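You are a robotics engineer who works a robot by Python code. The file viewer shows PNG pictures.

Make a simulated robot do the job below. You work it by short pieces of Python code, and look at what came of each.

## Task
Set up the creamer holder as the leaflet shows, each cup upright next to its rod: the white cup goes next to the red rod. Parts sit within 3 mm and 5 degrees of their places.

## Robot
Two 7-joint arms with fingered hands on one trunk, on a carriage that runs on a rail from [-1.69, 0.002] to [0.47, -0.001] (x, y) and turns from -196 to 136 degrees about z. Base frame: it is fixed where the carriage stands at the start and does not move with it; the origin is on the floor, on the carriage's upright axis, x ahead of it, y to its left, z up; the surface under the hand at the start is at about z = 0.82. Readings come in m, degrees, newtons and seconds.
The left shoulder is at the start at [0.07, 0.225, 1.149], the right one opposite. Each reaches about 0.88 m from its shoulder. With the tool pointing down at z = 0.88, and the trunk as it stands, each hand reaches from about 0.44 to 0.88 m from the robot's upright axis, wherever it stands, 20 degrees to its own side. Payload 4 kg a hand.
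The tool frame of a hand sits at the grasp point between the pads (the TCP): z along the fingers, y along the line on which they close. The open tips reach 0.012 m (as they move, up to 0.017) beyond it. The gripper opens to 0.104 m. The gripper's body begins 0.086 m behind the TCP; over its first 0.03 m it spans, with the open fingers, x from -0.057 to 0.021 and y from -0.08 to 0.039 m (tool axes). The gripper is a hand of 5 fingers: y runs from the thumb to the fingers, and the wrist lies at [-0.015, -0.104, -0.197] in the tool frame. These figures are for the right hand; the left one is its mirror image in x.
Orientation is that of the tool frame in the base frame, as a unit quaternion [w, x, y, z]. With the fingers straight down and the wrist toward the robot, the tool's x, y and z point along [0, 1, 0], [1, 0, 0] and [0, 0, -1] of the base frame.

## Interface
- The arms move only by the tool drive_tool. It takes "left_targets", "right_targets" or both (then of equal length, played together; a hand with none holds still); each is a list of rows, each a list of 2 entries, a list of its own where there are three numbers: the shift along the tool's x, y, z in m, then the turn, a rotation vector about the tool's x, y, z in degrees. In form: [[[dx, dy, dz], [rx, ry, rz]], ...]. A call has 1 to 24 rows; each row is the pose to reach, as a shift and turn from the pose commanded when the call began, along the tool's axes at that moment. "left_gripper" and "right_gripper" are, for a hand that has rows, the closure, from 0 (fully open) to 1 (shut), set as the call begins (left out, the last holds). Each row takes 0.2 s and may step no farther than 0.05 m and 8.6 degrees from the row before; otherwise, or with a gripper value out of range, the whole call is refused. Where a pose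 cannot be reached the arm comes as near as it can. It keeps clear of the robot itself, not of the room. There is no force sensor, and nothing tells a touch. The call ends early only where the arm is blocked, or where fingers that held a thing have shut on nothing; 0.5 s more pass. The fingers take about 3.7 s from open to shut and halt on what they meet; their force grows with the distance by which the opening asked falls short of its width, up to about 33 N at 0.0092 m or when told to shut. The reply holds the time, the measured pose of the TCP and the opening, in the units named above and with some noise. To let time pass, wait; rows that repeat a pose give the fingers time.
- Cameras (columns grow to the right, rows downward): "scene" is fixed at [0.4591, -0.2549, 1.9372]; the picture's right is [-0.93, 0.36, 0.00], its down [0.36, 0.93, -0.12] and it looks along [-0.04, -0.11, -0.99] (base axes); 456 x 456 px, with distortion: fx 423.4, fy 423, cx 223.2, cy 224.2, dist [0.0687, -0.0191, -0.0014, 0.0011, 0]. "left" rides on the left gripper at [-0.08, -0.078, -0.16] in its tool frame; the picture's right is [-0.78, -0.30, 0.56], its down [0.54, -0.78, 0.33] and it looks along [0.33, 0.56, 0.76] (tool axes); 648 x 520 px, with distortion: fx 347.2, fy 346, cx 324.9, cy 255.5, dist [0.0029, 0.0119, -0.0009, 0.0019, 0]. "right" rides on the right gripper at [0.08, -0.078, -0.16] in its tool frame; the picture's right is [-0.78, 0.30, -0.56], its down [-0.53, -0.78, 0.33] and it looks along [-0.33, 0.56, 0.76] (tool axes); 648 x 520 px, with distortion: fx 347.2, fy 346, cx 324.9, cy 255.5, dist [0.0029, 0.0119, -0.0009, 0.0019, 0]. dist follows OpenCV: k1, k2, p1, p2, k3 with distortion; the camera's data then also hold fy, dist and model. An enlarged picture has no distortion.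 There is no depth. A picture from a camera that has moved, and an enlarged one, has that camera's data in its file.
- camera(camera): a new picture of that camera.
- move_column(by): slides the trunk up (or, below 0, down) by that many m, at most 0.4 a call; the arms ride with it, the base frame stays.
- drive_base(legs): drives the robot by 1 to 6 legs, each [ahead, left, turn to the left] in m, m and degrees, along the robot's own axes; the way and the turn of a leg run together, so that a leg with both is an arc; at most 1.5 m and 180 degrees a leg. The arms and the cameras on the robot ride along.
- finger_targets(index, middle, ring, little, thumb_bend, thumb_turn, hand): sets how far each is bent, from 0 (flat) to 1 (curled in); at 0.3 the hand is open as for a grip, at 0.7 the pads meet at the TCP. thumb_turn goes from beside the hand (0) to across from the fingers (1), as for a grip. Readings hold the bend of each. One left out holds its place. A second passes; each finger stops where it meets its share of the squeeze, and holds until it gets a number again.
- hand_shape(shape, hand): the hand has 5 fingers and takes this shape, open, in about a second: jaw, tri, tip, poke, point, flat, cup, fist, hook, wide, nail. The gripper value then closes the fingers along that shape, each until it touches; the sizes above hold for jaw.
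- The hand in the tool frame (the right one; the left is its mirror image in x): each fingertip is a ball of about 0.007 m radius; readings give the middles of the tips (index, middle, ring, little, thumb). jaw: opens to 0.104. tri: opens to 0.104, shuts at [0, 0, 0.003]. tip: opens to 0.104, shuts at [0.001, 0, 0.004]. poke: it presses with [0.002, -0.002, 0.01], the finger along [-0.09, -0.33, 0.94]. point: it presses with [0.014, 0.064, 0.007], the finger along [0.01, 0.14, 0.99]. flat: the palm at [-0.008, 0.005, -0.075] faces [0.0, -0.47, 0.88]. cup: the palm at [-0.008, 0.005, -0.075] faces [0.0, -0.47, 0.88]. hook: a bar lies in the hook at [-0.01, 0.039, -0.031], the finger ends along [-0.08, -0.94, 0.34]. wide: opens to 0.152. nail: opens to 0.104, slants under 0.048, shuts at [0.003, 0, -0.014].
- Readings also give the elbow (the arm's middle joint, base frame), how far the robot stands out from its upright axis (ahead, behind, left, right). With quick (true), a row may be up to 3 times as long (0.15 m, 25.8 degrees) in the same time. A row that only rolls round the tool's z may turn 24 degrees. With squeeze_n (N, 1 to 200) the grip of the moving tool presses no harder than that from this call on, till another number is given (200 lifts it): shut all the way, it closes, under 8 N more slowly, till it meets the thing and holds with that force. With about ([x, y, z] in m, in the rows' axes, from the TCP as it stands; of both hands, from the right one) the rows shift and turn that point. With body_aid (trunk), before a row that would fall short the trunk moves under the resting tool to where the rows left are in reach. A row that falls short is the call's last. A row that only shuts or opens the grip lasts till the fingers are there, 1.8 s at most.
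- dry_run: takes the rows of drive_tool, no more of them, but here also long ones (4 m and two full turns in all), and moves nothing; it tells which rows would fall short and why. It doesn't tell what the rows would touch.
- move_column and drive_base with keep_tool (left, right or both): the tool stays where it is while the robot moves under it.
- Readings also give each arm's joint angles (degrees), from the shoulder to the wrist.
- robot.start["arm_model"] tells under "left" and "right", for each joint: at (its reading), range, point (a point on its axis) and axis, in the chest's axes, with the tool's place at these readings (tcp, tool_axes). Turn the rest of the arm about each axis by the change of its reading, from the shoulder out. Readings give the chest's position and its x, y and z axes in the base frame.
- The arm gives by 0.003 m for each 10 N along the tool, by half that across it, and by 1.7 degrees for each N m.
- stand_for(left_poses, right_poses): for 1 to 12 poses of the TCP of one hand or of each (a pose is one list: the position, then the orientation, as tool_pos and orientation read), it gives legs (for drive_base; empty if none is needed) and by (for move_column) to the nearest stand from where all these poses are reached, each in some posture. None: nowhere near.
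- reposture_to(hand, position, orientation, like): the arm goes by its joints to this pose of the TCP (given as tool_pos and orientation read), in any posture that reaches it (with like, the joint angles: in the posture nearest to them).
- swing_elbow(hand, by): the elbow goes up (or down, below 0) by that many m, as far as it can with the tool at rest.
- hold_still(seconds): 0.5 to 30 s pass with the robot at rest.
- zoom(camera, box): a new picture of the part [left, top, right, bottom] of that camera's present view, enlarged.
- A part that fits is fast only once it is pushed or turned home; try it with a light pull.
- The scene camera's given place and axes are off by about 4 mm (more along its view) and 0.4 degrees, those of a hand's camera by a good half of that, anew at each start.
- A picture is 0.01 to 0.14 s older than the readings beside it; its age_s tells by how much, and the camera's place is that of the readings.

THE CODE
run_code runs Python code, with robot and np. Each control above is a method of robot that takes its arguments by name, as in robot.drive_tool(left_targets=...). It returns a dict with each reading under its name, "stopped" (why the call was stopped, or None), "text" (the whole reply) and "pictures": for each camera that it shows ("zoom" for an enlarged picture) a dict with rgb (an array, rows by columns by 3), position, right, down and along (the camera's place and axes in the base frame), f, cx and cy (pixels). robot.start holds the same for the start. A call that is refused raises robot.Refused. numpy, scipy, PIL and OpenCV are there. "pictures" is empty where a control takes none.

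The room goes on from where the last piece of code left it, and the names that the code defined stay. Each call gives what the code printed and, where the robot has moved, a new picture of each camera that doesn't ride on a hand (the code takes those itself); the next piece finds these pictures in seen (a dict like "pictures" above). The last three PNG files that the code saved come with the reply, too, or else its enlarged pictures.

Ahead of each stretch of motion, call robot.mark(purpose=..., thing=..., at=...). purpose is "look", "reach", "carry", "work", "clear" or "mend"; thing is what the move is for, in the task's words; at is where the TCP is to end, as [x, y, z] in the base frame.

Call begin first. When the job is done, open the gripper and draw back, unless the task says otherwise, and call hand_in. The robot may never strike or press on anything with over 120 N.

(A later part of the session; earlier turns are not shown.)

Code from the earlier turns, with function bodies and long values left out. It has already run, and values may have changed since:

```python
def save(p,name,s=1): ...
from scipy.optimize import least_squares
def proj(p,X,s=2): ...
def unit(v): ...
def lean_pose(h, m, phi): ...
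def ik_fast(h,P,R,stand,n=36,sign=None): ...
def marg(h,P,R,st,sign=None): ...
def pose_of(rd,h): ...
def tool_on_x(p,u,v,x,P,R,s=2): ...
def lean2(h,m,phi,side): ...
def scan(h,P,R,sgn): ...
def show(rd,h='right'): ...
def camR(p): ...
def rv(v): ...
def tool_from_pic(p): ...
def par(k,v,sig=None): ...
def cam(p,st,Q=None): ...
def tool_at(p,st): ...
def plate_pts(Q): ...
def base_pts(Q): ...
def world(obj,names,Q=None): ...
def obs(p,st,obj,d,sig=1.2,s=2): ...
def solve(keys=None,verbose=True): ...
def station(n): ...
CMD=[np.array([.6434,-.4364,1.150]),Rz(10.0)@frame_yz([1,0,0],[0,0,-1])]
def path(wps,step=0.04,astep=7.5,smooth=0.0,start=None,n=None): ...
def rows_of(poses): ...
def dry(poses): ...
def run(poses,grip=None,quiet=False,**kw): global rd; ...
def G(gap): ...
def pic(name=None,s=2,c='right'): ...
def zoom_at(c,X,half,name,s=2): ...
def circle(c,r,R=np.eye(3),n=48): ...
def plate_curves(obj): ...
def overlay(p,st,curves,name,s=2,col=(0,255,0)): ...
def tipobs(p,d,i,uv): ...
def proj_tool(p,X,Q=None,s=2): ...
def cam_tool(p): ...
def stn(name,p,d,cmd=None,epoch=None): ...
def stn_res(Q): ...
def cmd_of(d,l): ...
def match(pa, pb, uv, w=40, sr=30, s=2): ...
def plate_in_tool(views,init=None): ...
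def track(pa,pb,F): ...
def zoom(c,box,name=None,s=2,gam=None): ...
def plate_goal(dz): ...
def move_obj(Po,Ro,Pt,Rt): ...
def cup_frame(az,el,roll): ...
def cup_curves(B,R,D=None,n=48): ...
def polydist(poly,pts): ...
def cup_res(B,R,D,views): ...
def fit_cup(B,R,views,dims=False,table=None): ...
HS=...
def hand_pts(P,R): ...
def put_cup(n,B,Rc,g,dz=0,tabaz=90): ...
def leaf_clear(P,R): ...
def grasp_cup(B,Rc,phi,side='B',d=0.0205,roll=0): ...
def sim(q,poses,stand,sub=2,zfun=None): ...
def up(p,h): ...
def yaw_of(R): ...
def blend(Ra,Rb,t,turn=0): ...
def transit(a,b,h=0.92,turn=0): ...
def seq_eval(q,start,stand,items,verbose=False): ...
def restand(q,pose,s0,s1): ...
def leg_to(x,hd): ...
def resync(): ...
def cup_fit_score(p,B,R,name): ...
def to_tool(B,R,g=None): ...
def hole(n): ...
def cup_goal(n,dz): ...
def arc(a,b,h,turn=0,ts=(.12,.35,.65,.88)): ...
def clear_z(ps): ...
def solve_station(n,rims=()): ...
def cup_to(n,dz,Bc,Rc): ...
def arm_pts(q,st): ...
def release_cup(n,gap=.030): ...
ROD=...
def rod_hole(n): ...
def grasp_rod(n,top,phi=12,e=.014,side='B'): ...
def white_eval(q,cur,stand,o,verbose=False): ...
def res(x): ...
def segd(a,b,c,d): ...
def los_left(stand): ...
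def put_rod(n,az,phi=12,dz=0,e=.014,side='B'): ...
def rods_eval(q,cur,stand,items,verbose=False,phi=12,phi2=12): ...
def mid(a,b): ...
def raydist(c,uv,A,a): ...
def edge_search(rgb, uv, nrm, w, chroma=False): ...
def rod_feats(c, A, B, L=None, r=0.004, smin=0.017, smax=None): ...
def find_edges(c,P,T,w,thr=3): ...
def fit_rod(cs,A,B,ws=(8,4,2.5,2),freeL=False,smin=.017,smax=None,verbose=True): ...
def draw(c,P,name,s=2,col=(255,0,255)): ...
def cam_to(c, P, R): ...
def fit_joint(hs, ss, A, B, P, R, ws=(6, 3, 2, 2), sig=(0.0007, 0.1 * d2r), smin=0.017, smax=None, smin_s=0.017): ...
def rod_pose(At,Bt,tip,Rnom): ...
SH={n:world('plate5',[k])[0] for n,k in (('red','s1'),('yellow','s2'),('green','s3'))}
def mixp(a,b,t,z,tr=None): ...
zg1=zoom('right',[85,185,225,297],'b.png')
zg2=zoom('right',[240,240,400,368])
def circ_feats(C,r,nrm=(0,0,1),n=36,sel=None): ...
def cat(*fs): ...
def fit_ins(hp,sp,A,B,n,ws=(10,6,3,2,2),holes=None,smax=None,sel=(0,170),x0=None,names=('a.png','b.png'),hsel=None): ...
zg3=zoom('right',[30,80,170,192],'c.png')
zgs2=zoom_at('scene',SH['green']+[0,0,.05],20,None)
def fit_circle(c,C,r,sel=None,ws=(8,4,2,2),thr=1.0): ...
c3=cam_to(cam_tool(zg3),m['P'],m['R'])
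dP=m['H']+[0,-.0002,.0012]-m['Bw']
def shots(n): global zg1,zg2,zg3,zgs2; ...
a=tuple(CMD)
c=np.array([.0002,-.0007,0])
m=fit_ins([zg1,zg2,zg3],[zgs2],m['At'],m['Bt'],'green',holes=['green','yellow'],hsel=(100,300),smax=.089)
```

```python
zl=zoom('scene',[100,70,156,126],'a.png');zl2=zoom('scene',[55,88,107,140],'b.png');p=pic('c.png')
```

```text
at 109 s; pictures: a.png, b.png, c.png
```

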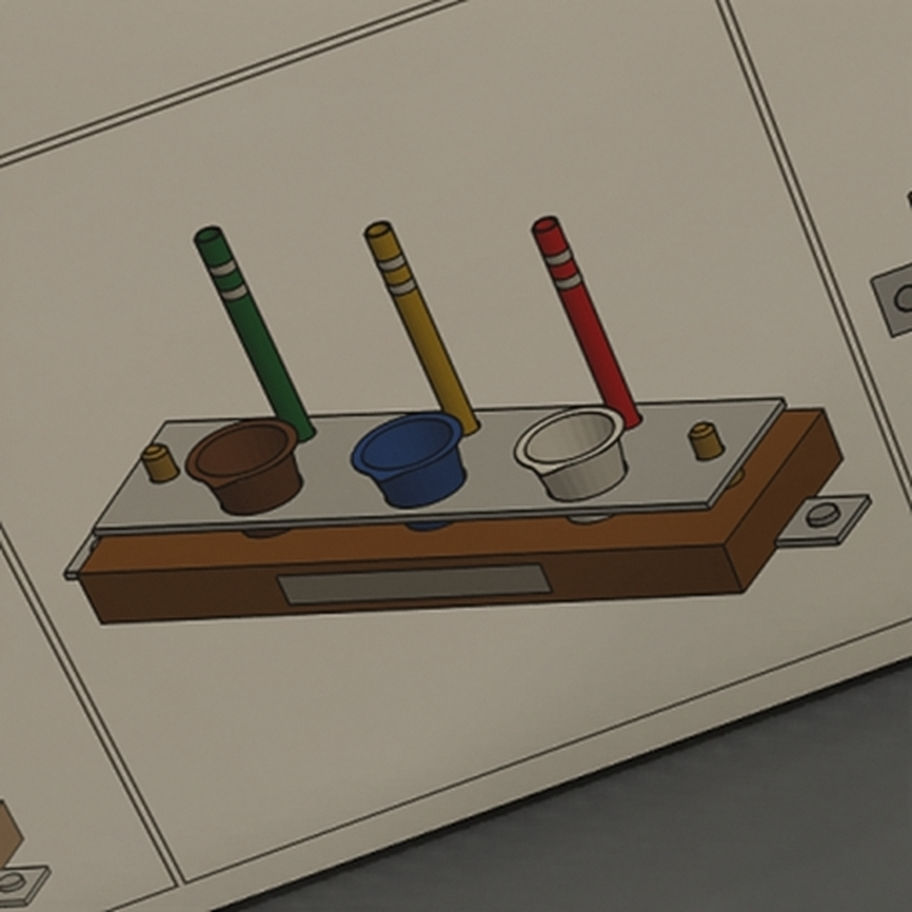

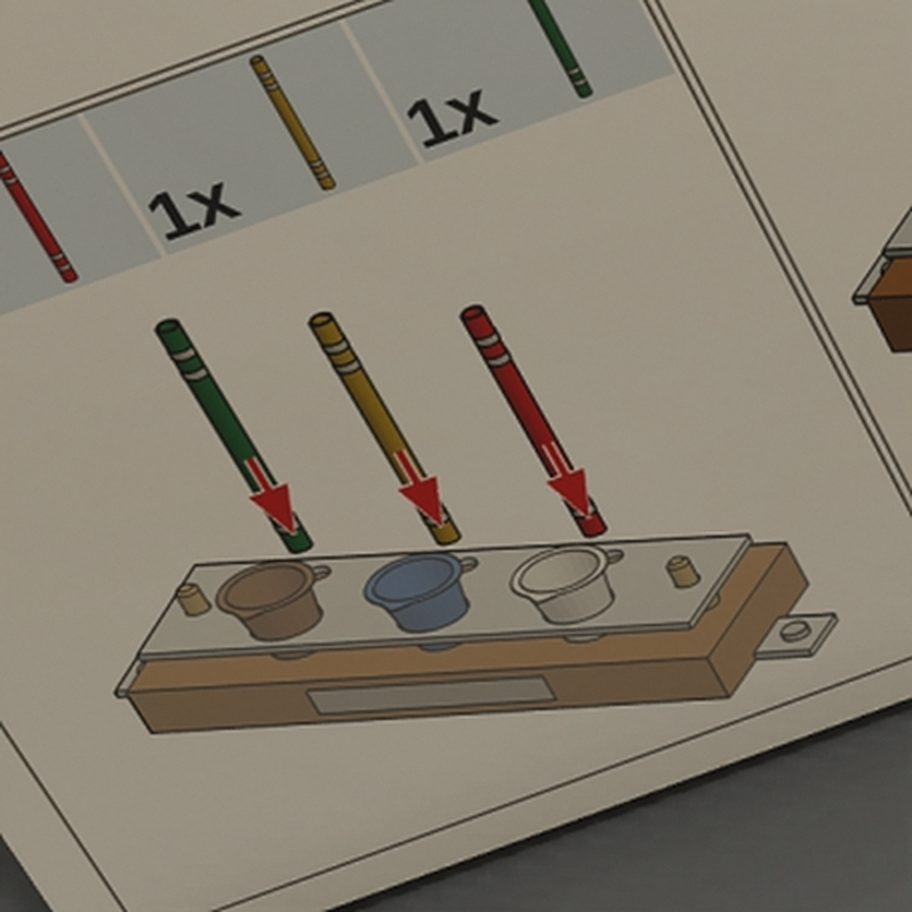

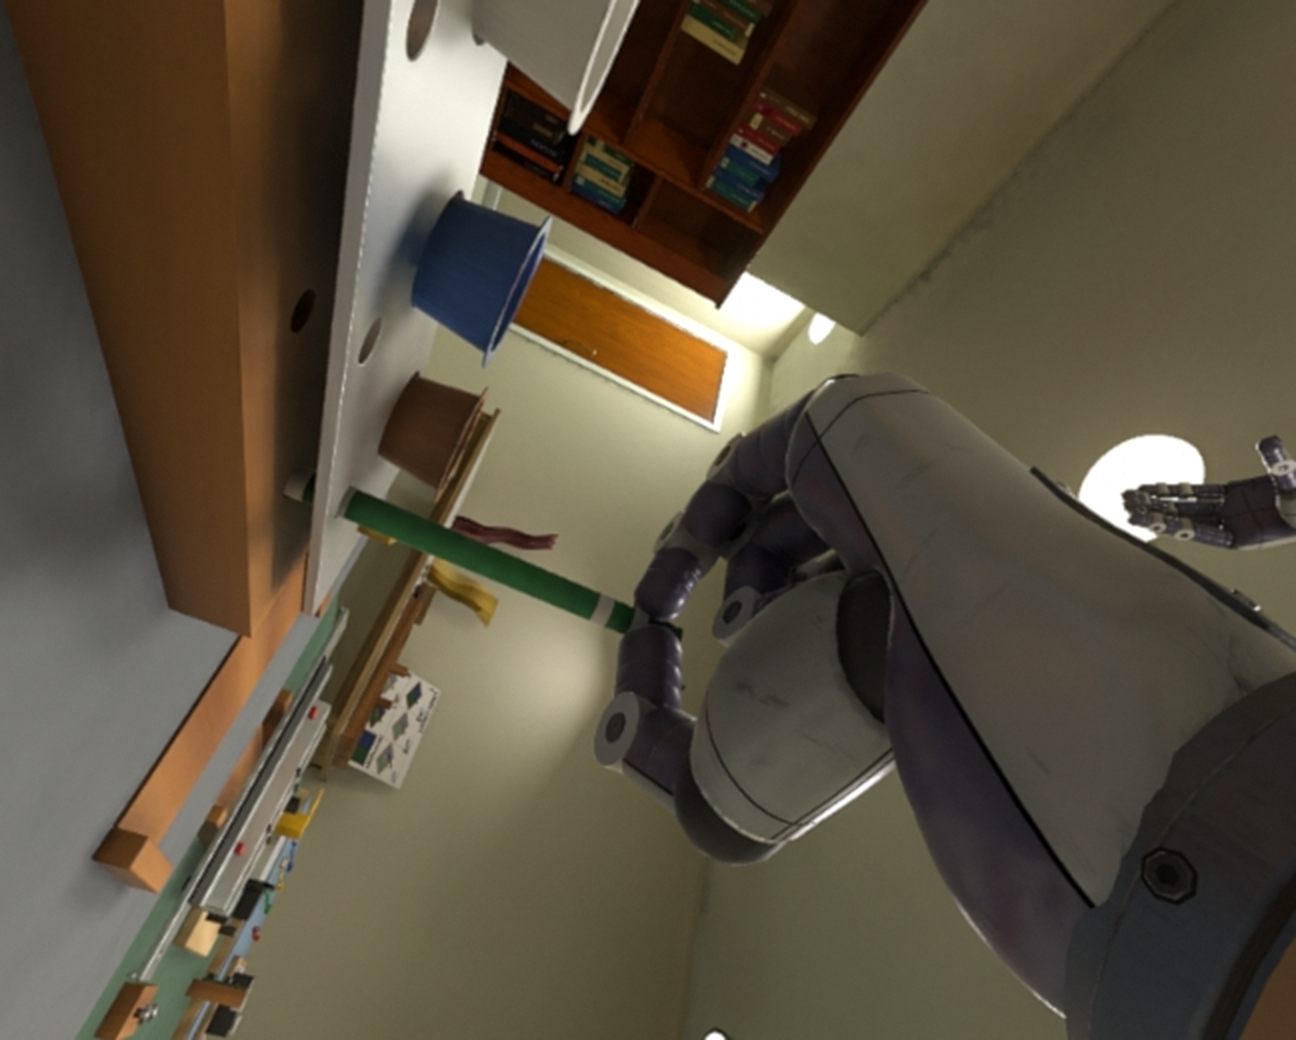

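```python
a=tuple(CMD);c=np.array([.0003,.0004,0])
robot.mark(purpose='work',thing='green rod',at=[float(v) for v in a[0]+c+[0,0,-.0045]])
run([(a[0]+c*k+[0,0,-d],a[1]) for k,d in ((.5,.001),(1,.002),(1,.0033),(1,.0045))],grip=1.0,squeeze_n=9)
shots('green');save(zg2,'c.png',2)
m=fit_ins([zg1,zg2,zg3],[zgs2],m['At'],m['Bt'],'green',holes=['green','yellow'],hsel=(100,300),smax=.084)
```

```text
t 109.9 rows 4 stopped None pos [ 0.466  -0.5324  0.9326] err mm [1.4 1.1 1.6] deg [ 0.2  -0.13 -0.21] gap 0.0008
  q [16.5, 34.2, 37.5, 33.4, -82.9, 93.5, -11.8] elbow [0.1135, -0.4248, 1.1125] chest [-0.0521, -0.0005, 1.3701] 
  tips [[0.0045, 0.0057, -0.0132], [-0.0097, -0.0019, -0.0589], [-0.0241, -0.0049, -0.0655], [-0.0366, -0.0058, -0.0704], [0.0033, -0.012, -0.0162]]
At [-0.005  -0.0013 -0.0107] Bt [ 0.1049 -0.0089  0.0107] L 0.11229 r [3.8658 3.3725 4.5466 4.786 ] 
off [ 0.2258  0.2865 -0.438 ] [-0.0447 -0.0442 -0.0326] dh [-0.048   0.1035] tool-cmd [ 0.2408  0.7665 -0.0789]
tip-hole mm [  1.0748  -0.0305 -27.9739] top-hole [ 1.7098  0.7092 84.3084]
at 110 s; pictures: scene, c.png, a.png, b.png
```

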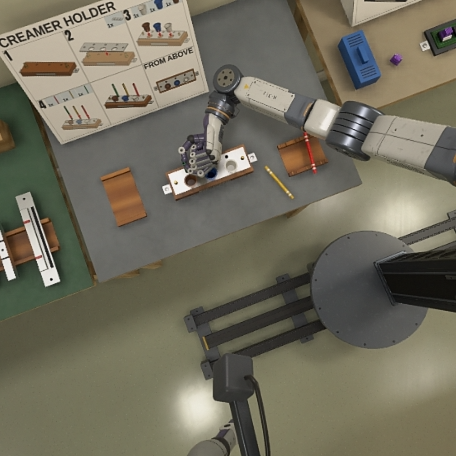

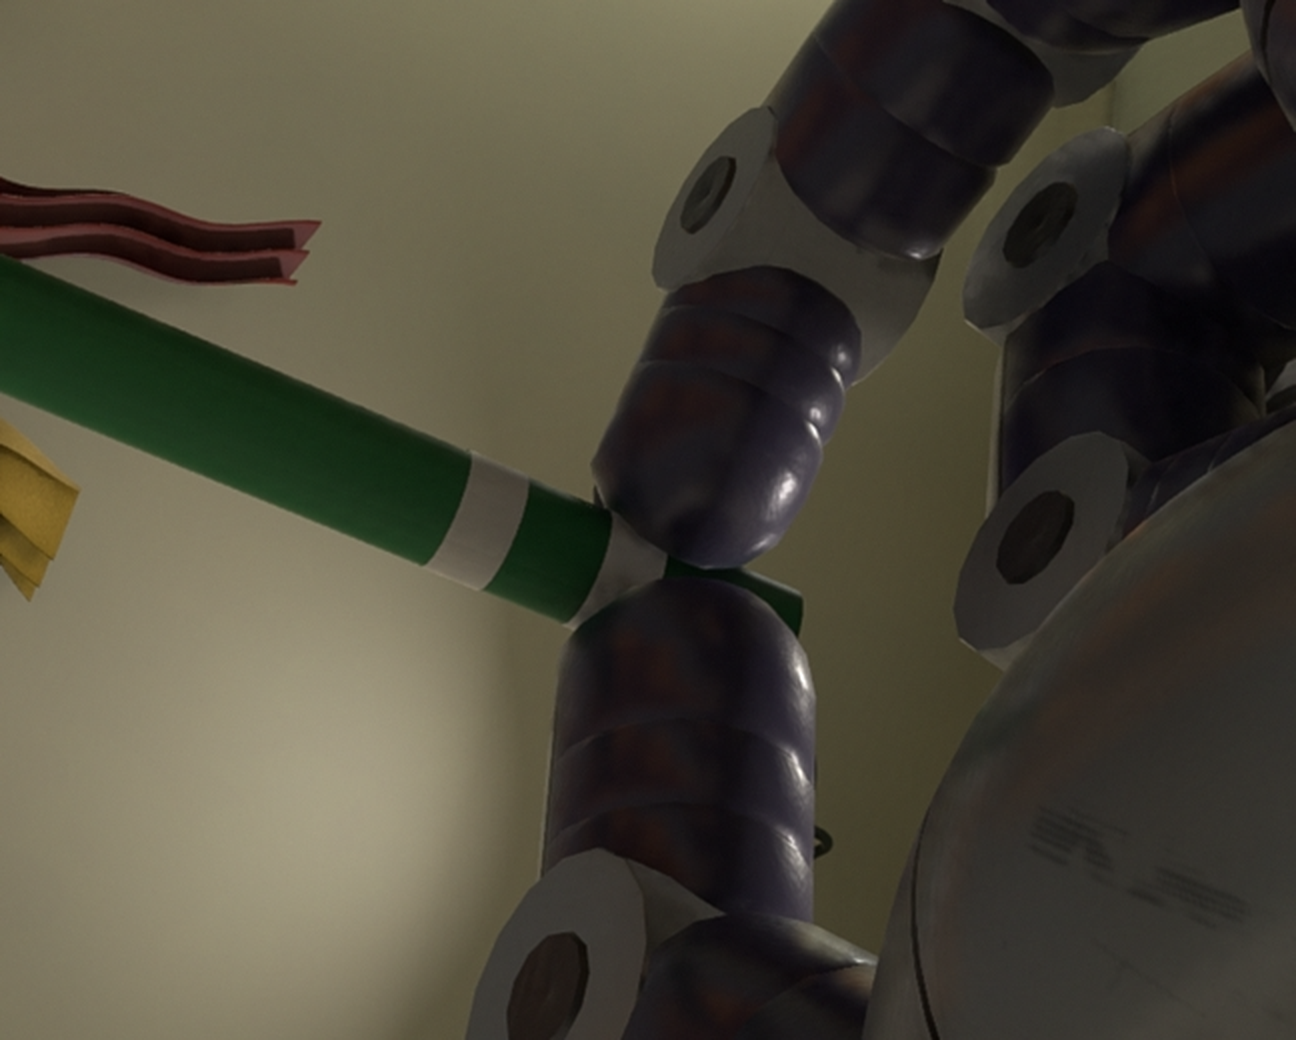

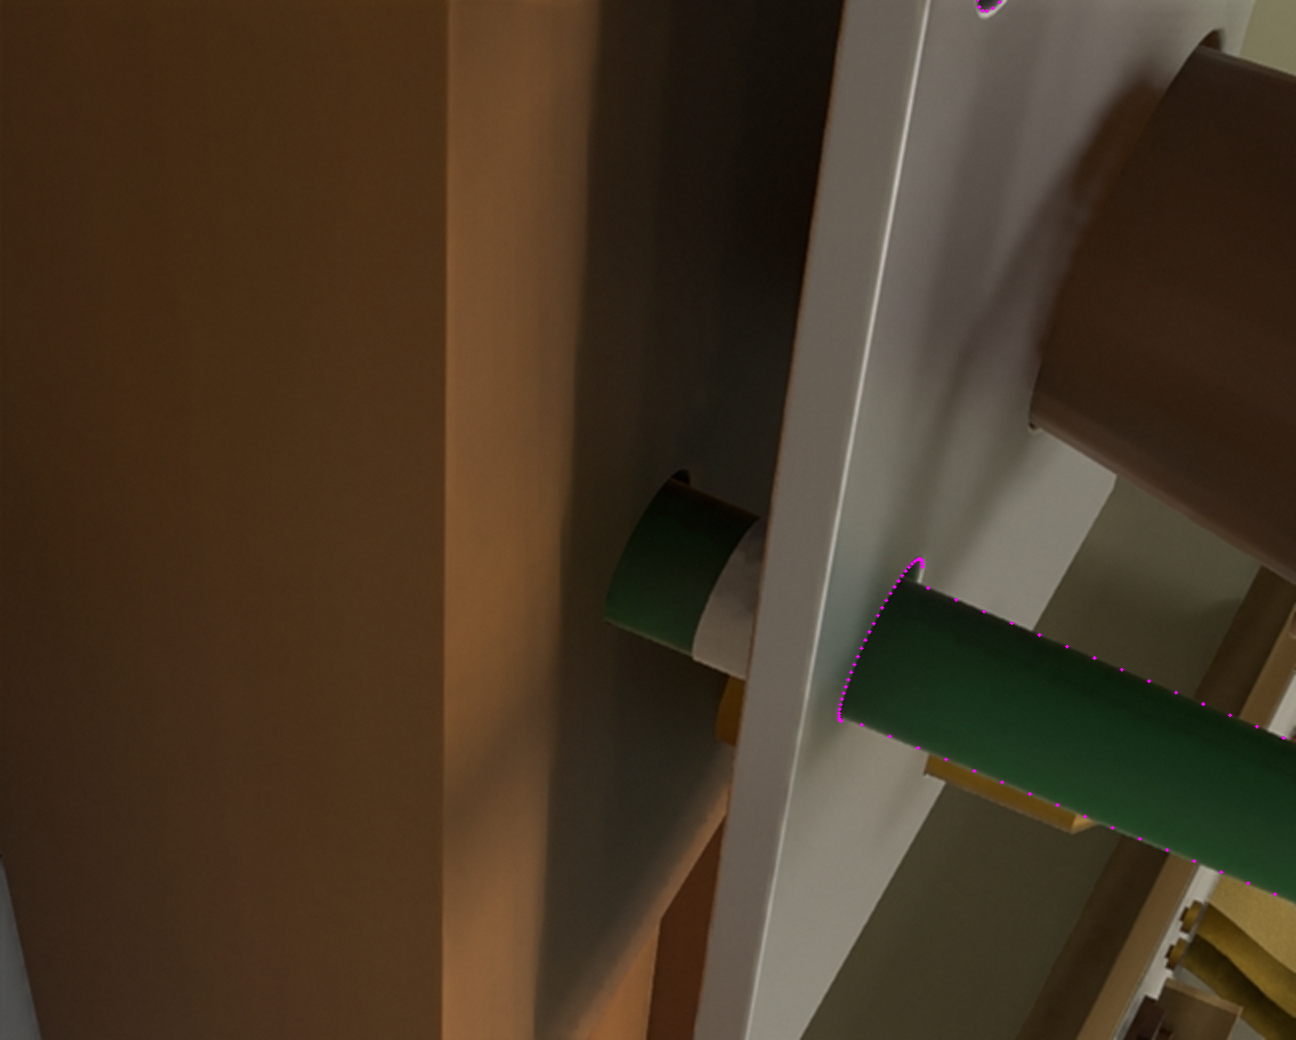

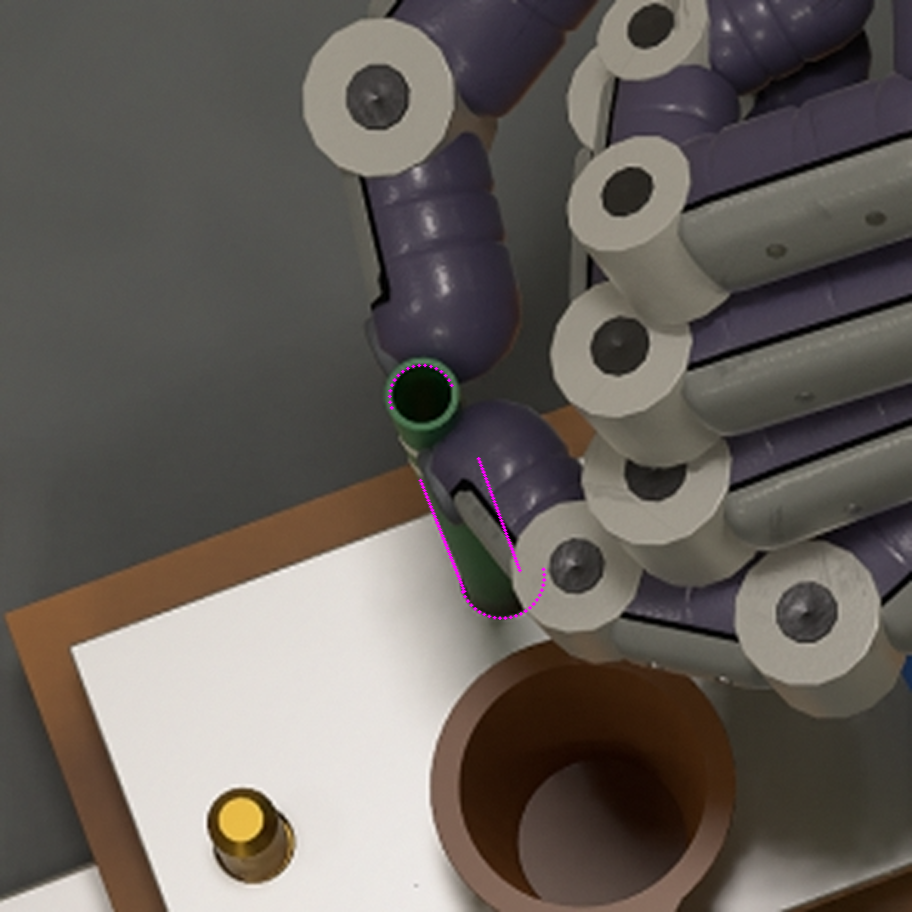

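```python
a=tuple(CMD);c=np.array([-.0012,-.0001,0])
run([(a[0]+c*k+[0,0,-d],a[1]) for k,d in ((.8,.0012),(1,.0025))])
shots('green');save(zg2,'c.png',2)
m=fit_ins([zg1,zg2,zg3],[zgs2],m['At'],m['Bt'],'green',holes=['green','yellow'],hsel=(100,300),smax=.081)
```

```text
t 110.9 rows 2 stopped None pos [ 0.4643 -0.5331  0.9306] err mm [0.9 0.5 2.1] deg [ 0.2  -0.13 -0.21] gap 0.0007
  q [16.6, 34.3, 37.4, 32.7, -82.8, 93.5, -12.3] elbow [0.1143, -0.425, 1.1109] chest [-0.0543, 0.0018, 1.3692] 
  tips [[0.006, 0.0058, -0.0133], [-0.0097, -0.0019, -0.0589], [-0.0241, -0.0049, -0.0655], [-0.0366, -0.0058, -0.0704], [0.0016, -0.0114, -0.0163]]
At [-0.0059 -0.0014 -0.0107] Bt [ 0.1042 -0.0096  0.0104] L 0.11231 r [3.8547 3.601  4.5317 4.6214] 
off [ 0.2528  0.2838 -0.1033] [ 0.0075 -0.023  -0.0591] dh [0.0937 0.1917] tool-cmd [0.49   0.8875 1.1475]
tip-hole mm [  0.0221  -0.5621 -28.4798] top-hole [ 0.8567  0.5372 83.8195]
at 111 s; pictures: scene, c.png, a.png, b.png
```

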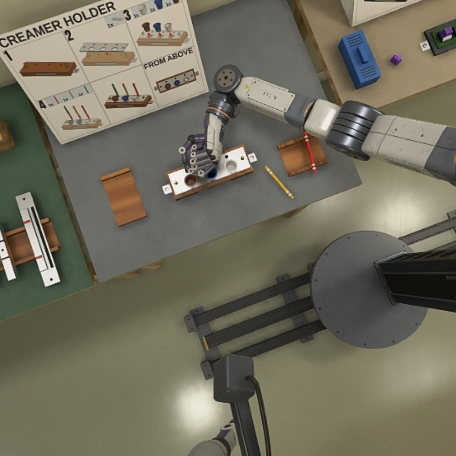

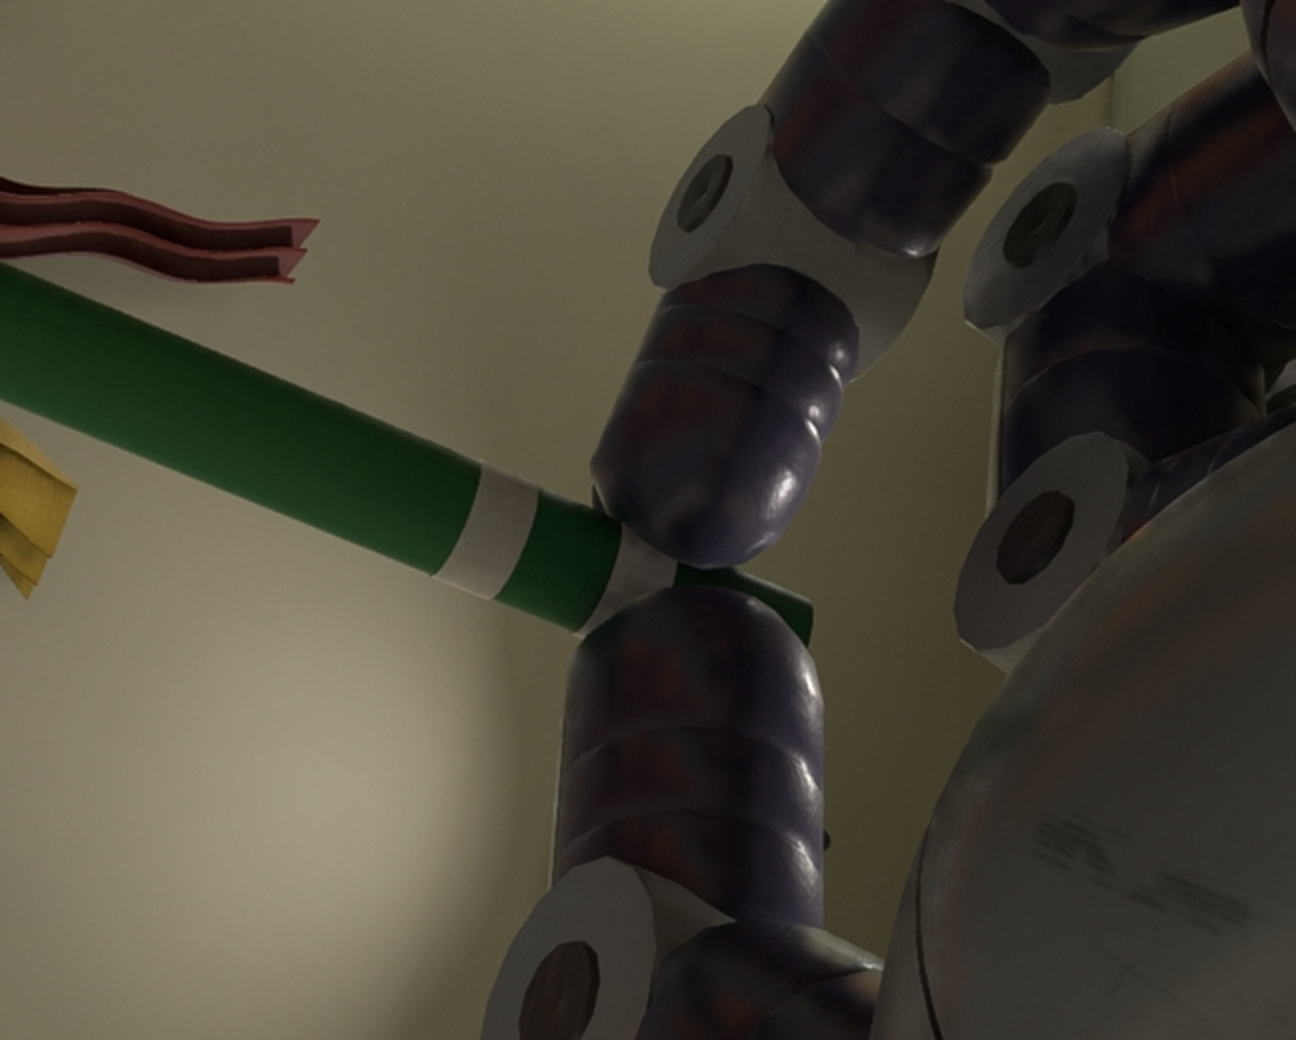

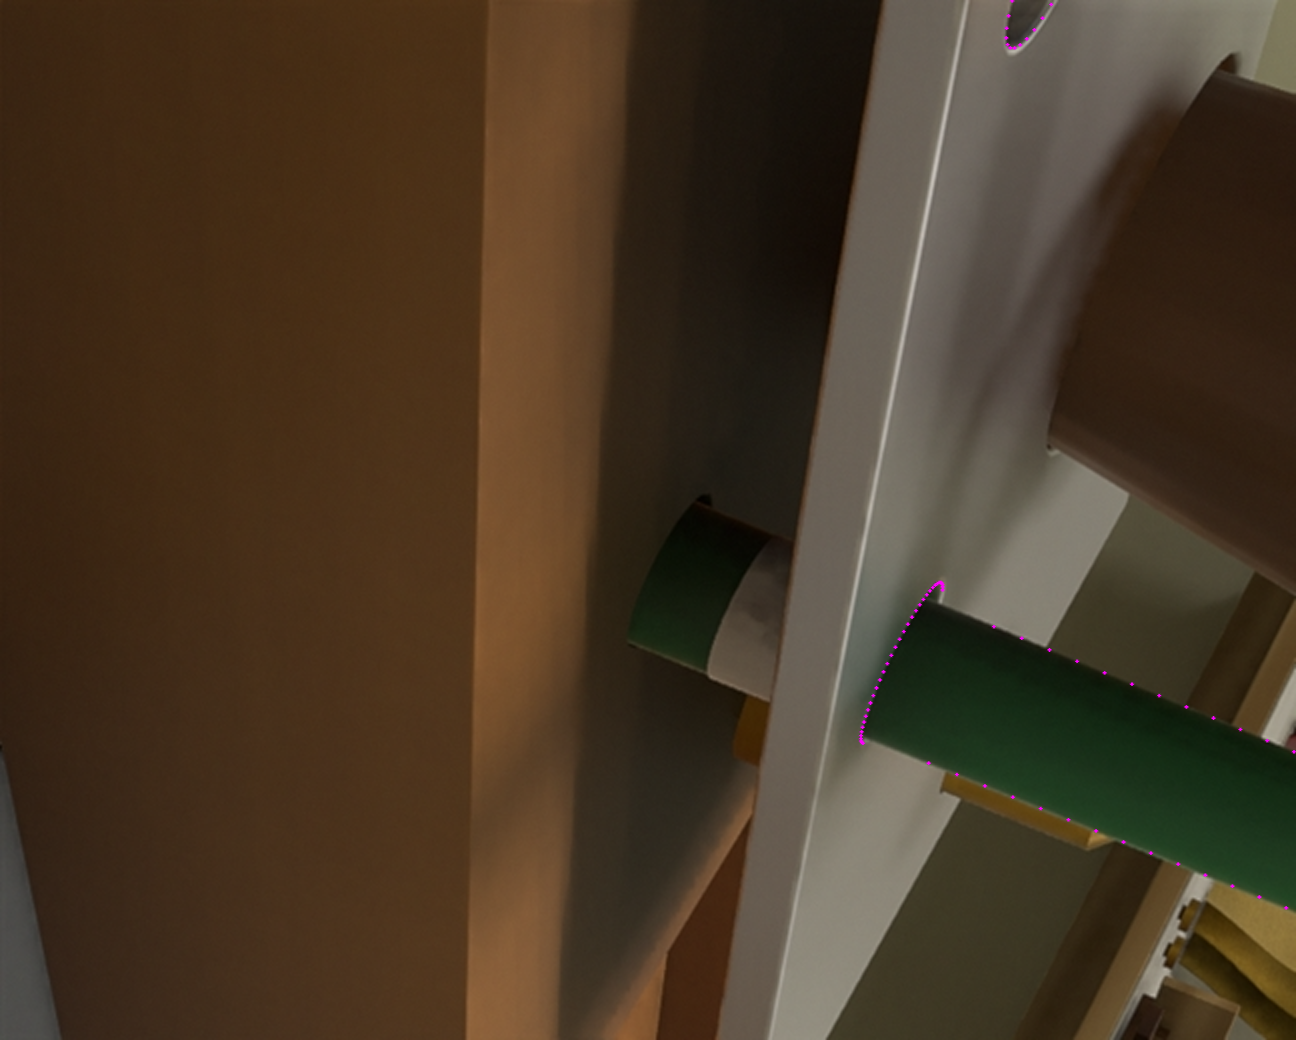

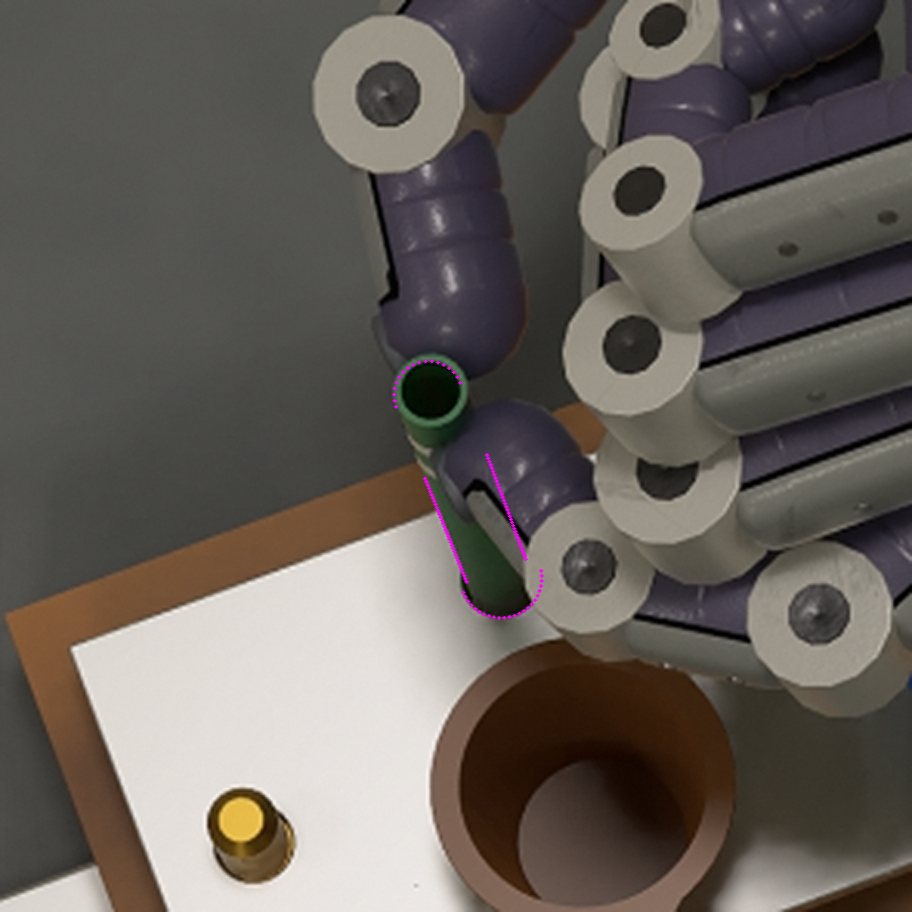

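```python
a=tuple(CMD)
robot.mark(purpose='clear',thing='green rod',at=[float(v) for v in a[0]+[-.04,0,.04]])
run([a],grip=G(.018))
shots('green');save(zg2,'c.png',2)
m=fit_ins([zg1,zg2,zg3],[zgs2],m['At'],m['Bt'],'green',holes=['green','yellow'],hsel=(100,300),smax=.081,ws=(16,10,6,3,2))
```

```text
t 112.3 rows 1 stopped None pos [ 0.4637 -0.5332  0.9278] err mm [ 0.3  0.4 -0.7] deg [ 0.19  0.03 -0.2 ] gap 0.0189
  q [16.7, 34.4, 37.3, 32.3, -82.9, 93.5, -12.6] elbow [0.1143, -0.425, 1.1109] chest [-0.0528, 0.0002, 1.3698] 
  tips [[0.0031, 0.0161, -0.0127], [-0.0089, -0.0044, -0.0487], [-0.0247, -0.007, -0.0562], [-0.0372, -0.0071, -0.0629], [0.0021, -0.0164, -0.0144]]
At [-0.0042 -0.0019 -0.0102] Bt [ 0.1056 -0.0086  0.0122] L 0.11228 r [3.8706 3.8339 4.4499 4.7522] 
off [-0.26   -0.7802 -0.2847] [ 0.0557  0.0704 -0.0284] dh [ 0.0456 -0.0064] tool-cmd [-0.65   -0.3299 -0.7496]
tip-hole mm [  0.0519  -0.3978 -32.0399] top-hole [ 0.0091 -0.8749 80.2421]
at 112 s; pictures: scene, c.png, a.png, b.png
```

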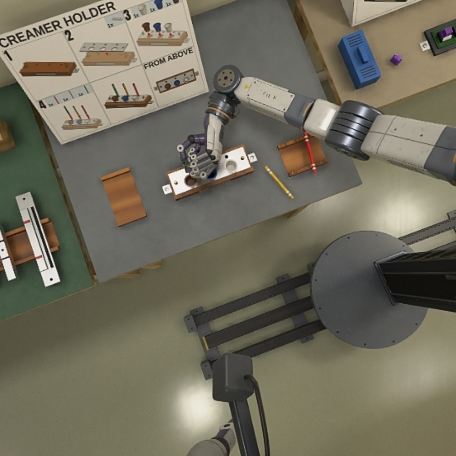

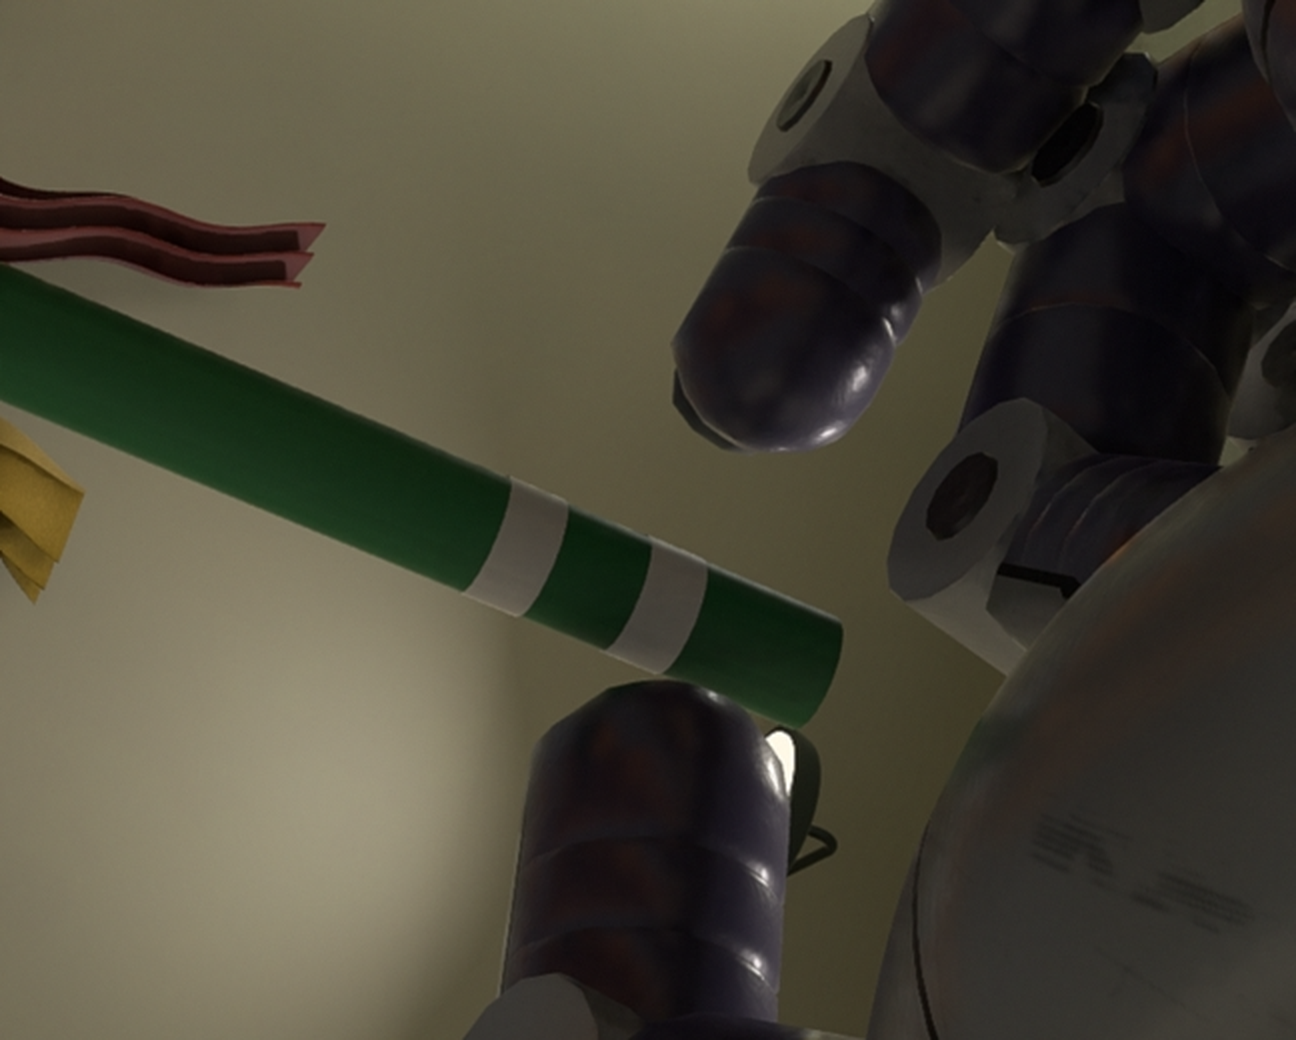

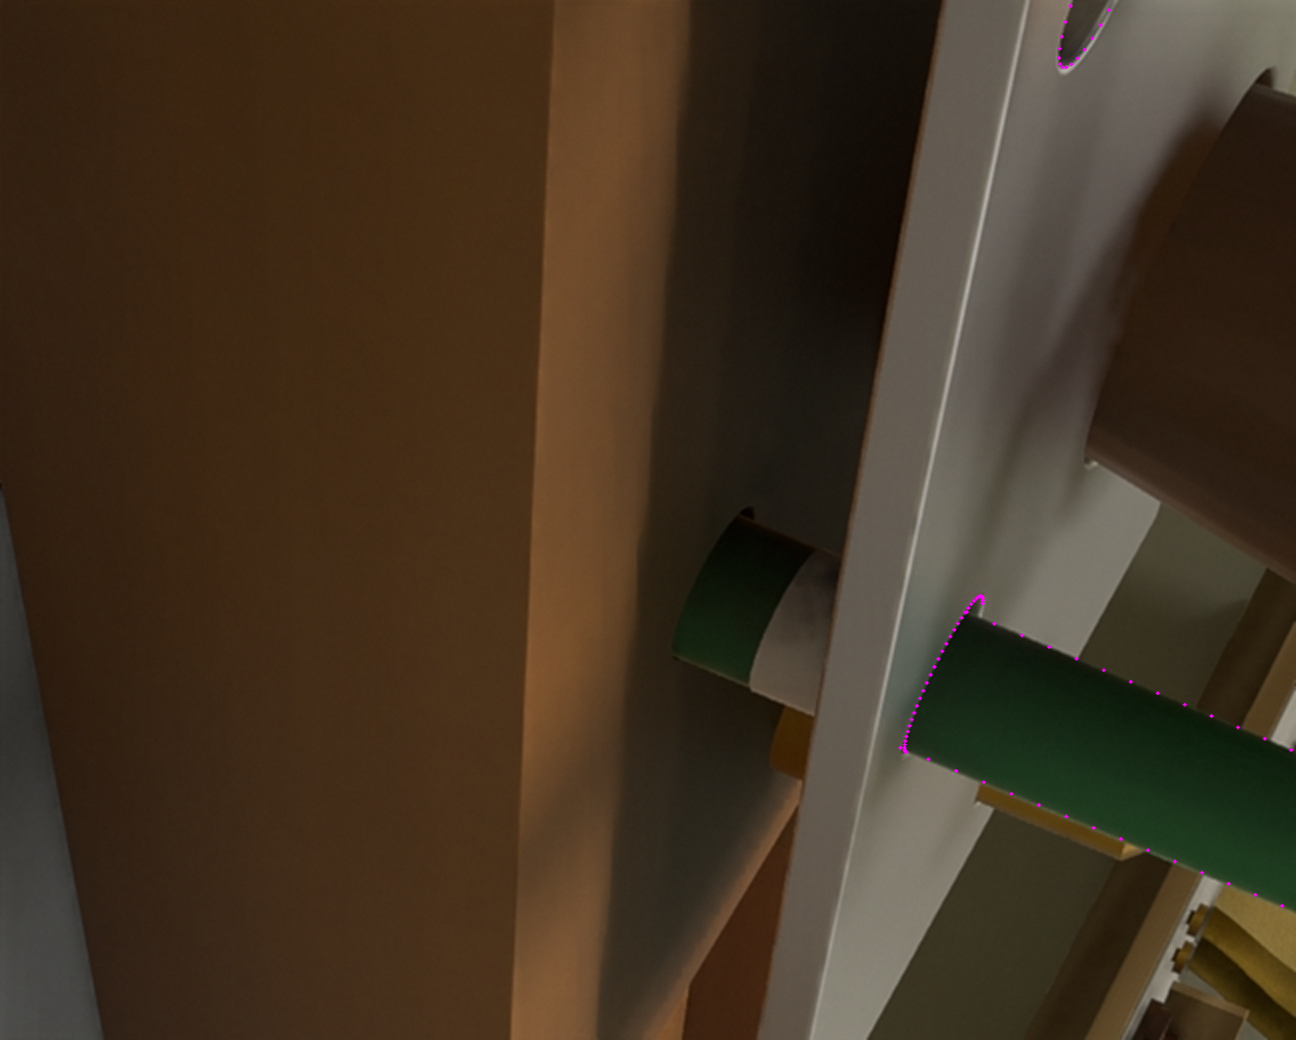

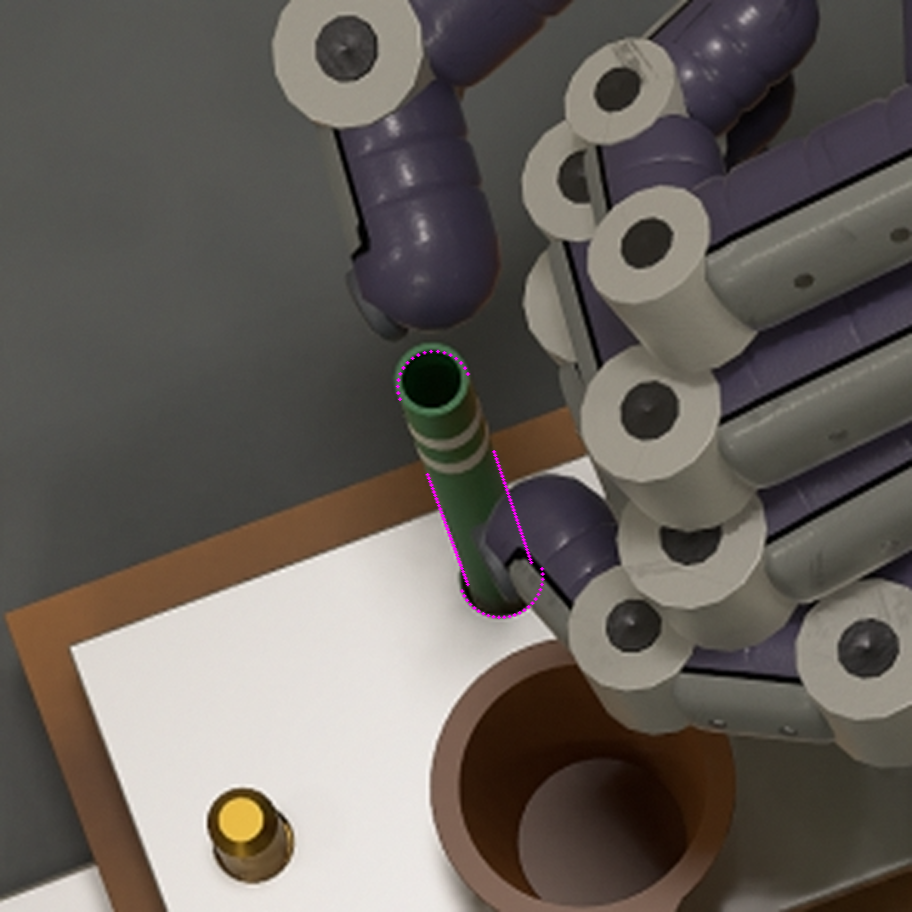

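```python
m=fit_ins([zg1,zg2,zg3],[zgs2],m['At']-.004*unit(m['Bt']-m['At']),m['Bt']-.004*unit(m['Bt']-m['At']),'green',holes=['green','yellow'],hsel=(100,300),smax=.081,ws=(6,3,2))
def fit_flat(c,A,B,ws=(5,3,2,2),smin=0):
    x=np.r_[A[:2],B[:2],.0038];f=lambda x:rod_feats(c,np.r_[x[:2],A[2]],np.r_[x[2:4],B[2]],r=x[4],smin=smin)
    for w in ws:
        uv,nn,ok=find_edges(c,*f(x),w)
        x=least_squares(lambda x:((proj(c,f(x)[0],1)-uv)*nn).sum(1)[ok]/.3,x,x_scale=1e-3,loss='cauchy' if w<5 else 'soft_l1',f_scale=2 if w<5 else 5).x
    A,B=np.r_[x[:2],A[2]],np.r_[x[2:4],B[2]];print(A,B,np.linalg.norm(A-B),x[4]);return [A,B]
zy=zoom_at('scene',(ROD['yellow'][0]+ROD['yellow'][1])/2,36,'c.png')
ROD['yellow']=fit_flat(cam(zy,'scene'),*ROD['yellow'])
print(world('base',['b1','b2','b3','b4','tab1','tab2','tab3','tab4','pin2']))
HN=HS.copy();HN[0]=[.003,.016,-.013,.0075];HN[1]=[.002,.032,-.018,.009];HN[2]=[.004,.045,-.040,.010];HN[4]=[.002,-.017,-.0145,.0085];HN[5]=[.001,-.042,-.020,.011]
def boxd(X,lo,hi): return np.linalg.norm(np.maximum(np.maximum(np.array(lo)-X,X-np.array(hi)),0),axis=1)
Bc=world('base',['b1','b2','b3','b4']);Pc=world('plate5',['c1','c2','c3','c4'])
OBST={'base':([Bc[:,0].min(),Bc[:,1].min(),0],[Bc[:,0].max(),Bc[:,1].max(),.8415]),'plate':([Pc[:,0].min(),Pc[:,1].min(),0],[Pc[:,0].max(),Pc[:,1].max(),.8537]),'pin':([.303,-.521,0],[.311,-.513,.8645]),'cups':([.326,-.523,0],[.472,-.482,.872]),'green':([.450,-.541,0],[.458,-.532,.939]),'rack':([.094,-.528,0],[.204,-.41,.842])}
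def clr(ps,extra=None):
    out={}
    for k,(lo,hi) in OBST.items():
        D=np.array([boxd(P+HN[:,:3]@R.T,lo,hi)-HN[:,3] for P,R in ps]);i,j=np.unravel_index(D.argmin(),D.shape);out[k]=(round(float(D.min()*1000),1),int(i),int(j))
    return out
for e in (.010,.014,.018):
    g=grasp_rod('yellow',0,10,e);g[0][2]=.8135;print(e,g[0],clr([g]))
print(HS)
```

```text
At [-0.008  -0.0017 -0.0112] Bt [ 0.1019 -0.0087  0.0107] L 0.1123 r [3.8637 3.8186 4.4128 4.5546] 
off [ 0.2348  0.2595 -0.3732] [-0.1762  0.0234 -0.0161] dh [0.1028 0.2467] tool-cmd [-0.1552  0.7097 -0.8382]
tip-hole mm [ -0.18    -0.5323 -28.2255] top-hole [ 0.143  -0.1946 84.0725]
[ 0.2534 -0.4813  0.8235] [ 0.217  -0.3753  0.8235] 0.11206722008413274 0.0038726100768013954
[[ 0.5088 -0.5558  0.8415]
 [ 0.289  -0.5551  0.8415]
 [ 0.2893 -0.4791  0.8415]
 [ 0.5091 -0.4799  0.8415]
 [ 0.5305 -0.5294  0.8221]
 [ 0.5306 -0.5064  0.8221]
 [ 0.2675 -0.5285  0.8221]
 [ 0.2676 -0.5055  0.8221]
 [ 0.307  -0.5172  0.8645]]
0.01 [ 0.2504 -0.4726  0.8135] {'base': (-1.2, 0, 10), 'plate': (1.1, 0, 10), 'pin': (11.9, 0, 12), 'cups': (28.4, 0, 2), 'green': (155.4, 0, 14), 'rack': (-3.5, 0, 5)}
0.014 [ 0.2491 -0.4689  0.8135] {'base': (-0.4, 0, 10), 'plate': (2.4, 0, 10), 'pin': (13.2, 0, 12), 'cups': (31.6, 0, 2), 'green': (157.5, 0, 14), 'rack': (-4.8, 0, 5)}
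0.018 [ 0.2478 -0.4651  0.8135] {'base': (0.4, 0, 10), 'plate': (3.7, 0, 10), 'pin': (14.6, 0, 12), 'cups': (34.6, 0, 10), 'green': (159.6, 0, 14), 'rack': (-6.1, 0, 5)}
[[ 0.001  0.027  0.004  0.007]
 [ 0.002  0.034 -0.011  0.008]
 [ 0.006  0.042 -0.037  0.009]
 [ 0.012  0.02  -0.08   0.012]
 [ 0.    -0.028  0.003  0.008]
 [ 0.    -0.038 -0.02   0.011]
 [ 0.003 -0.042 -0.05   0.014]
 [ 0.005 -0.048 -0.09   0.02 ]
 [-0.008  0.002 -0.035  0.008]
 [-0.008  0.028 -0.035  0.009]
 [-0.027  0.025 -0.04   0.009]
 [-0.026  0.    -0.04   0.008]
 [-0.045  0.015 -0.055  0.009]
 [-0.046  0.005 -0.09   0.013]
 [-0.02   0.025 -0.085  0.013]
 [-0.04  -0.04  -0.12   0.02 ]
 [ 0.    -0.045 -0.125  0.025]
 [ 0.086 -0.088 -0.173  0.026]
 [-0.015 -0.072 -0.154  0.04 ]
 [-0.015 -0.104 -0.197  0.055]]
at 112 s; pictures: a.png, b.png, c.png
```

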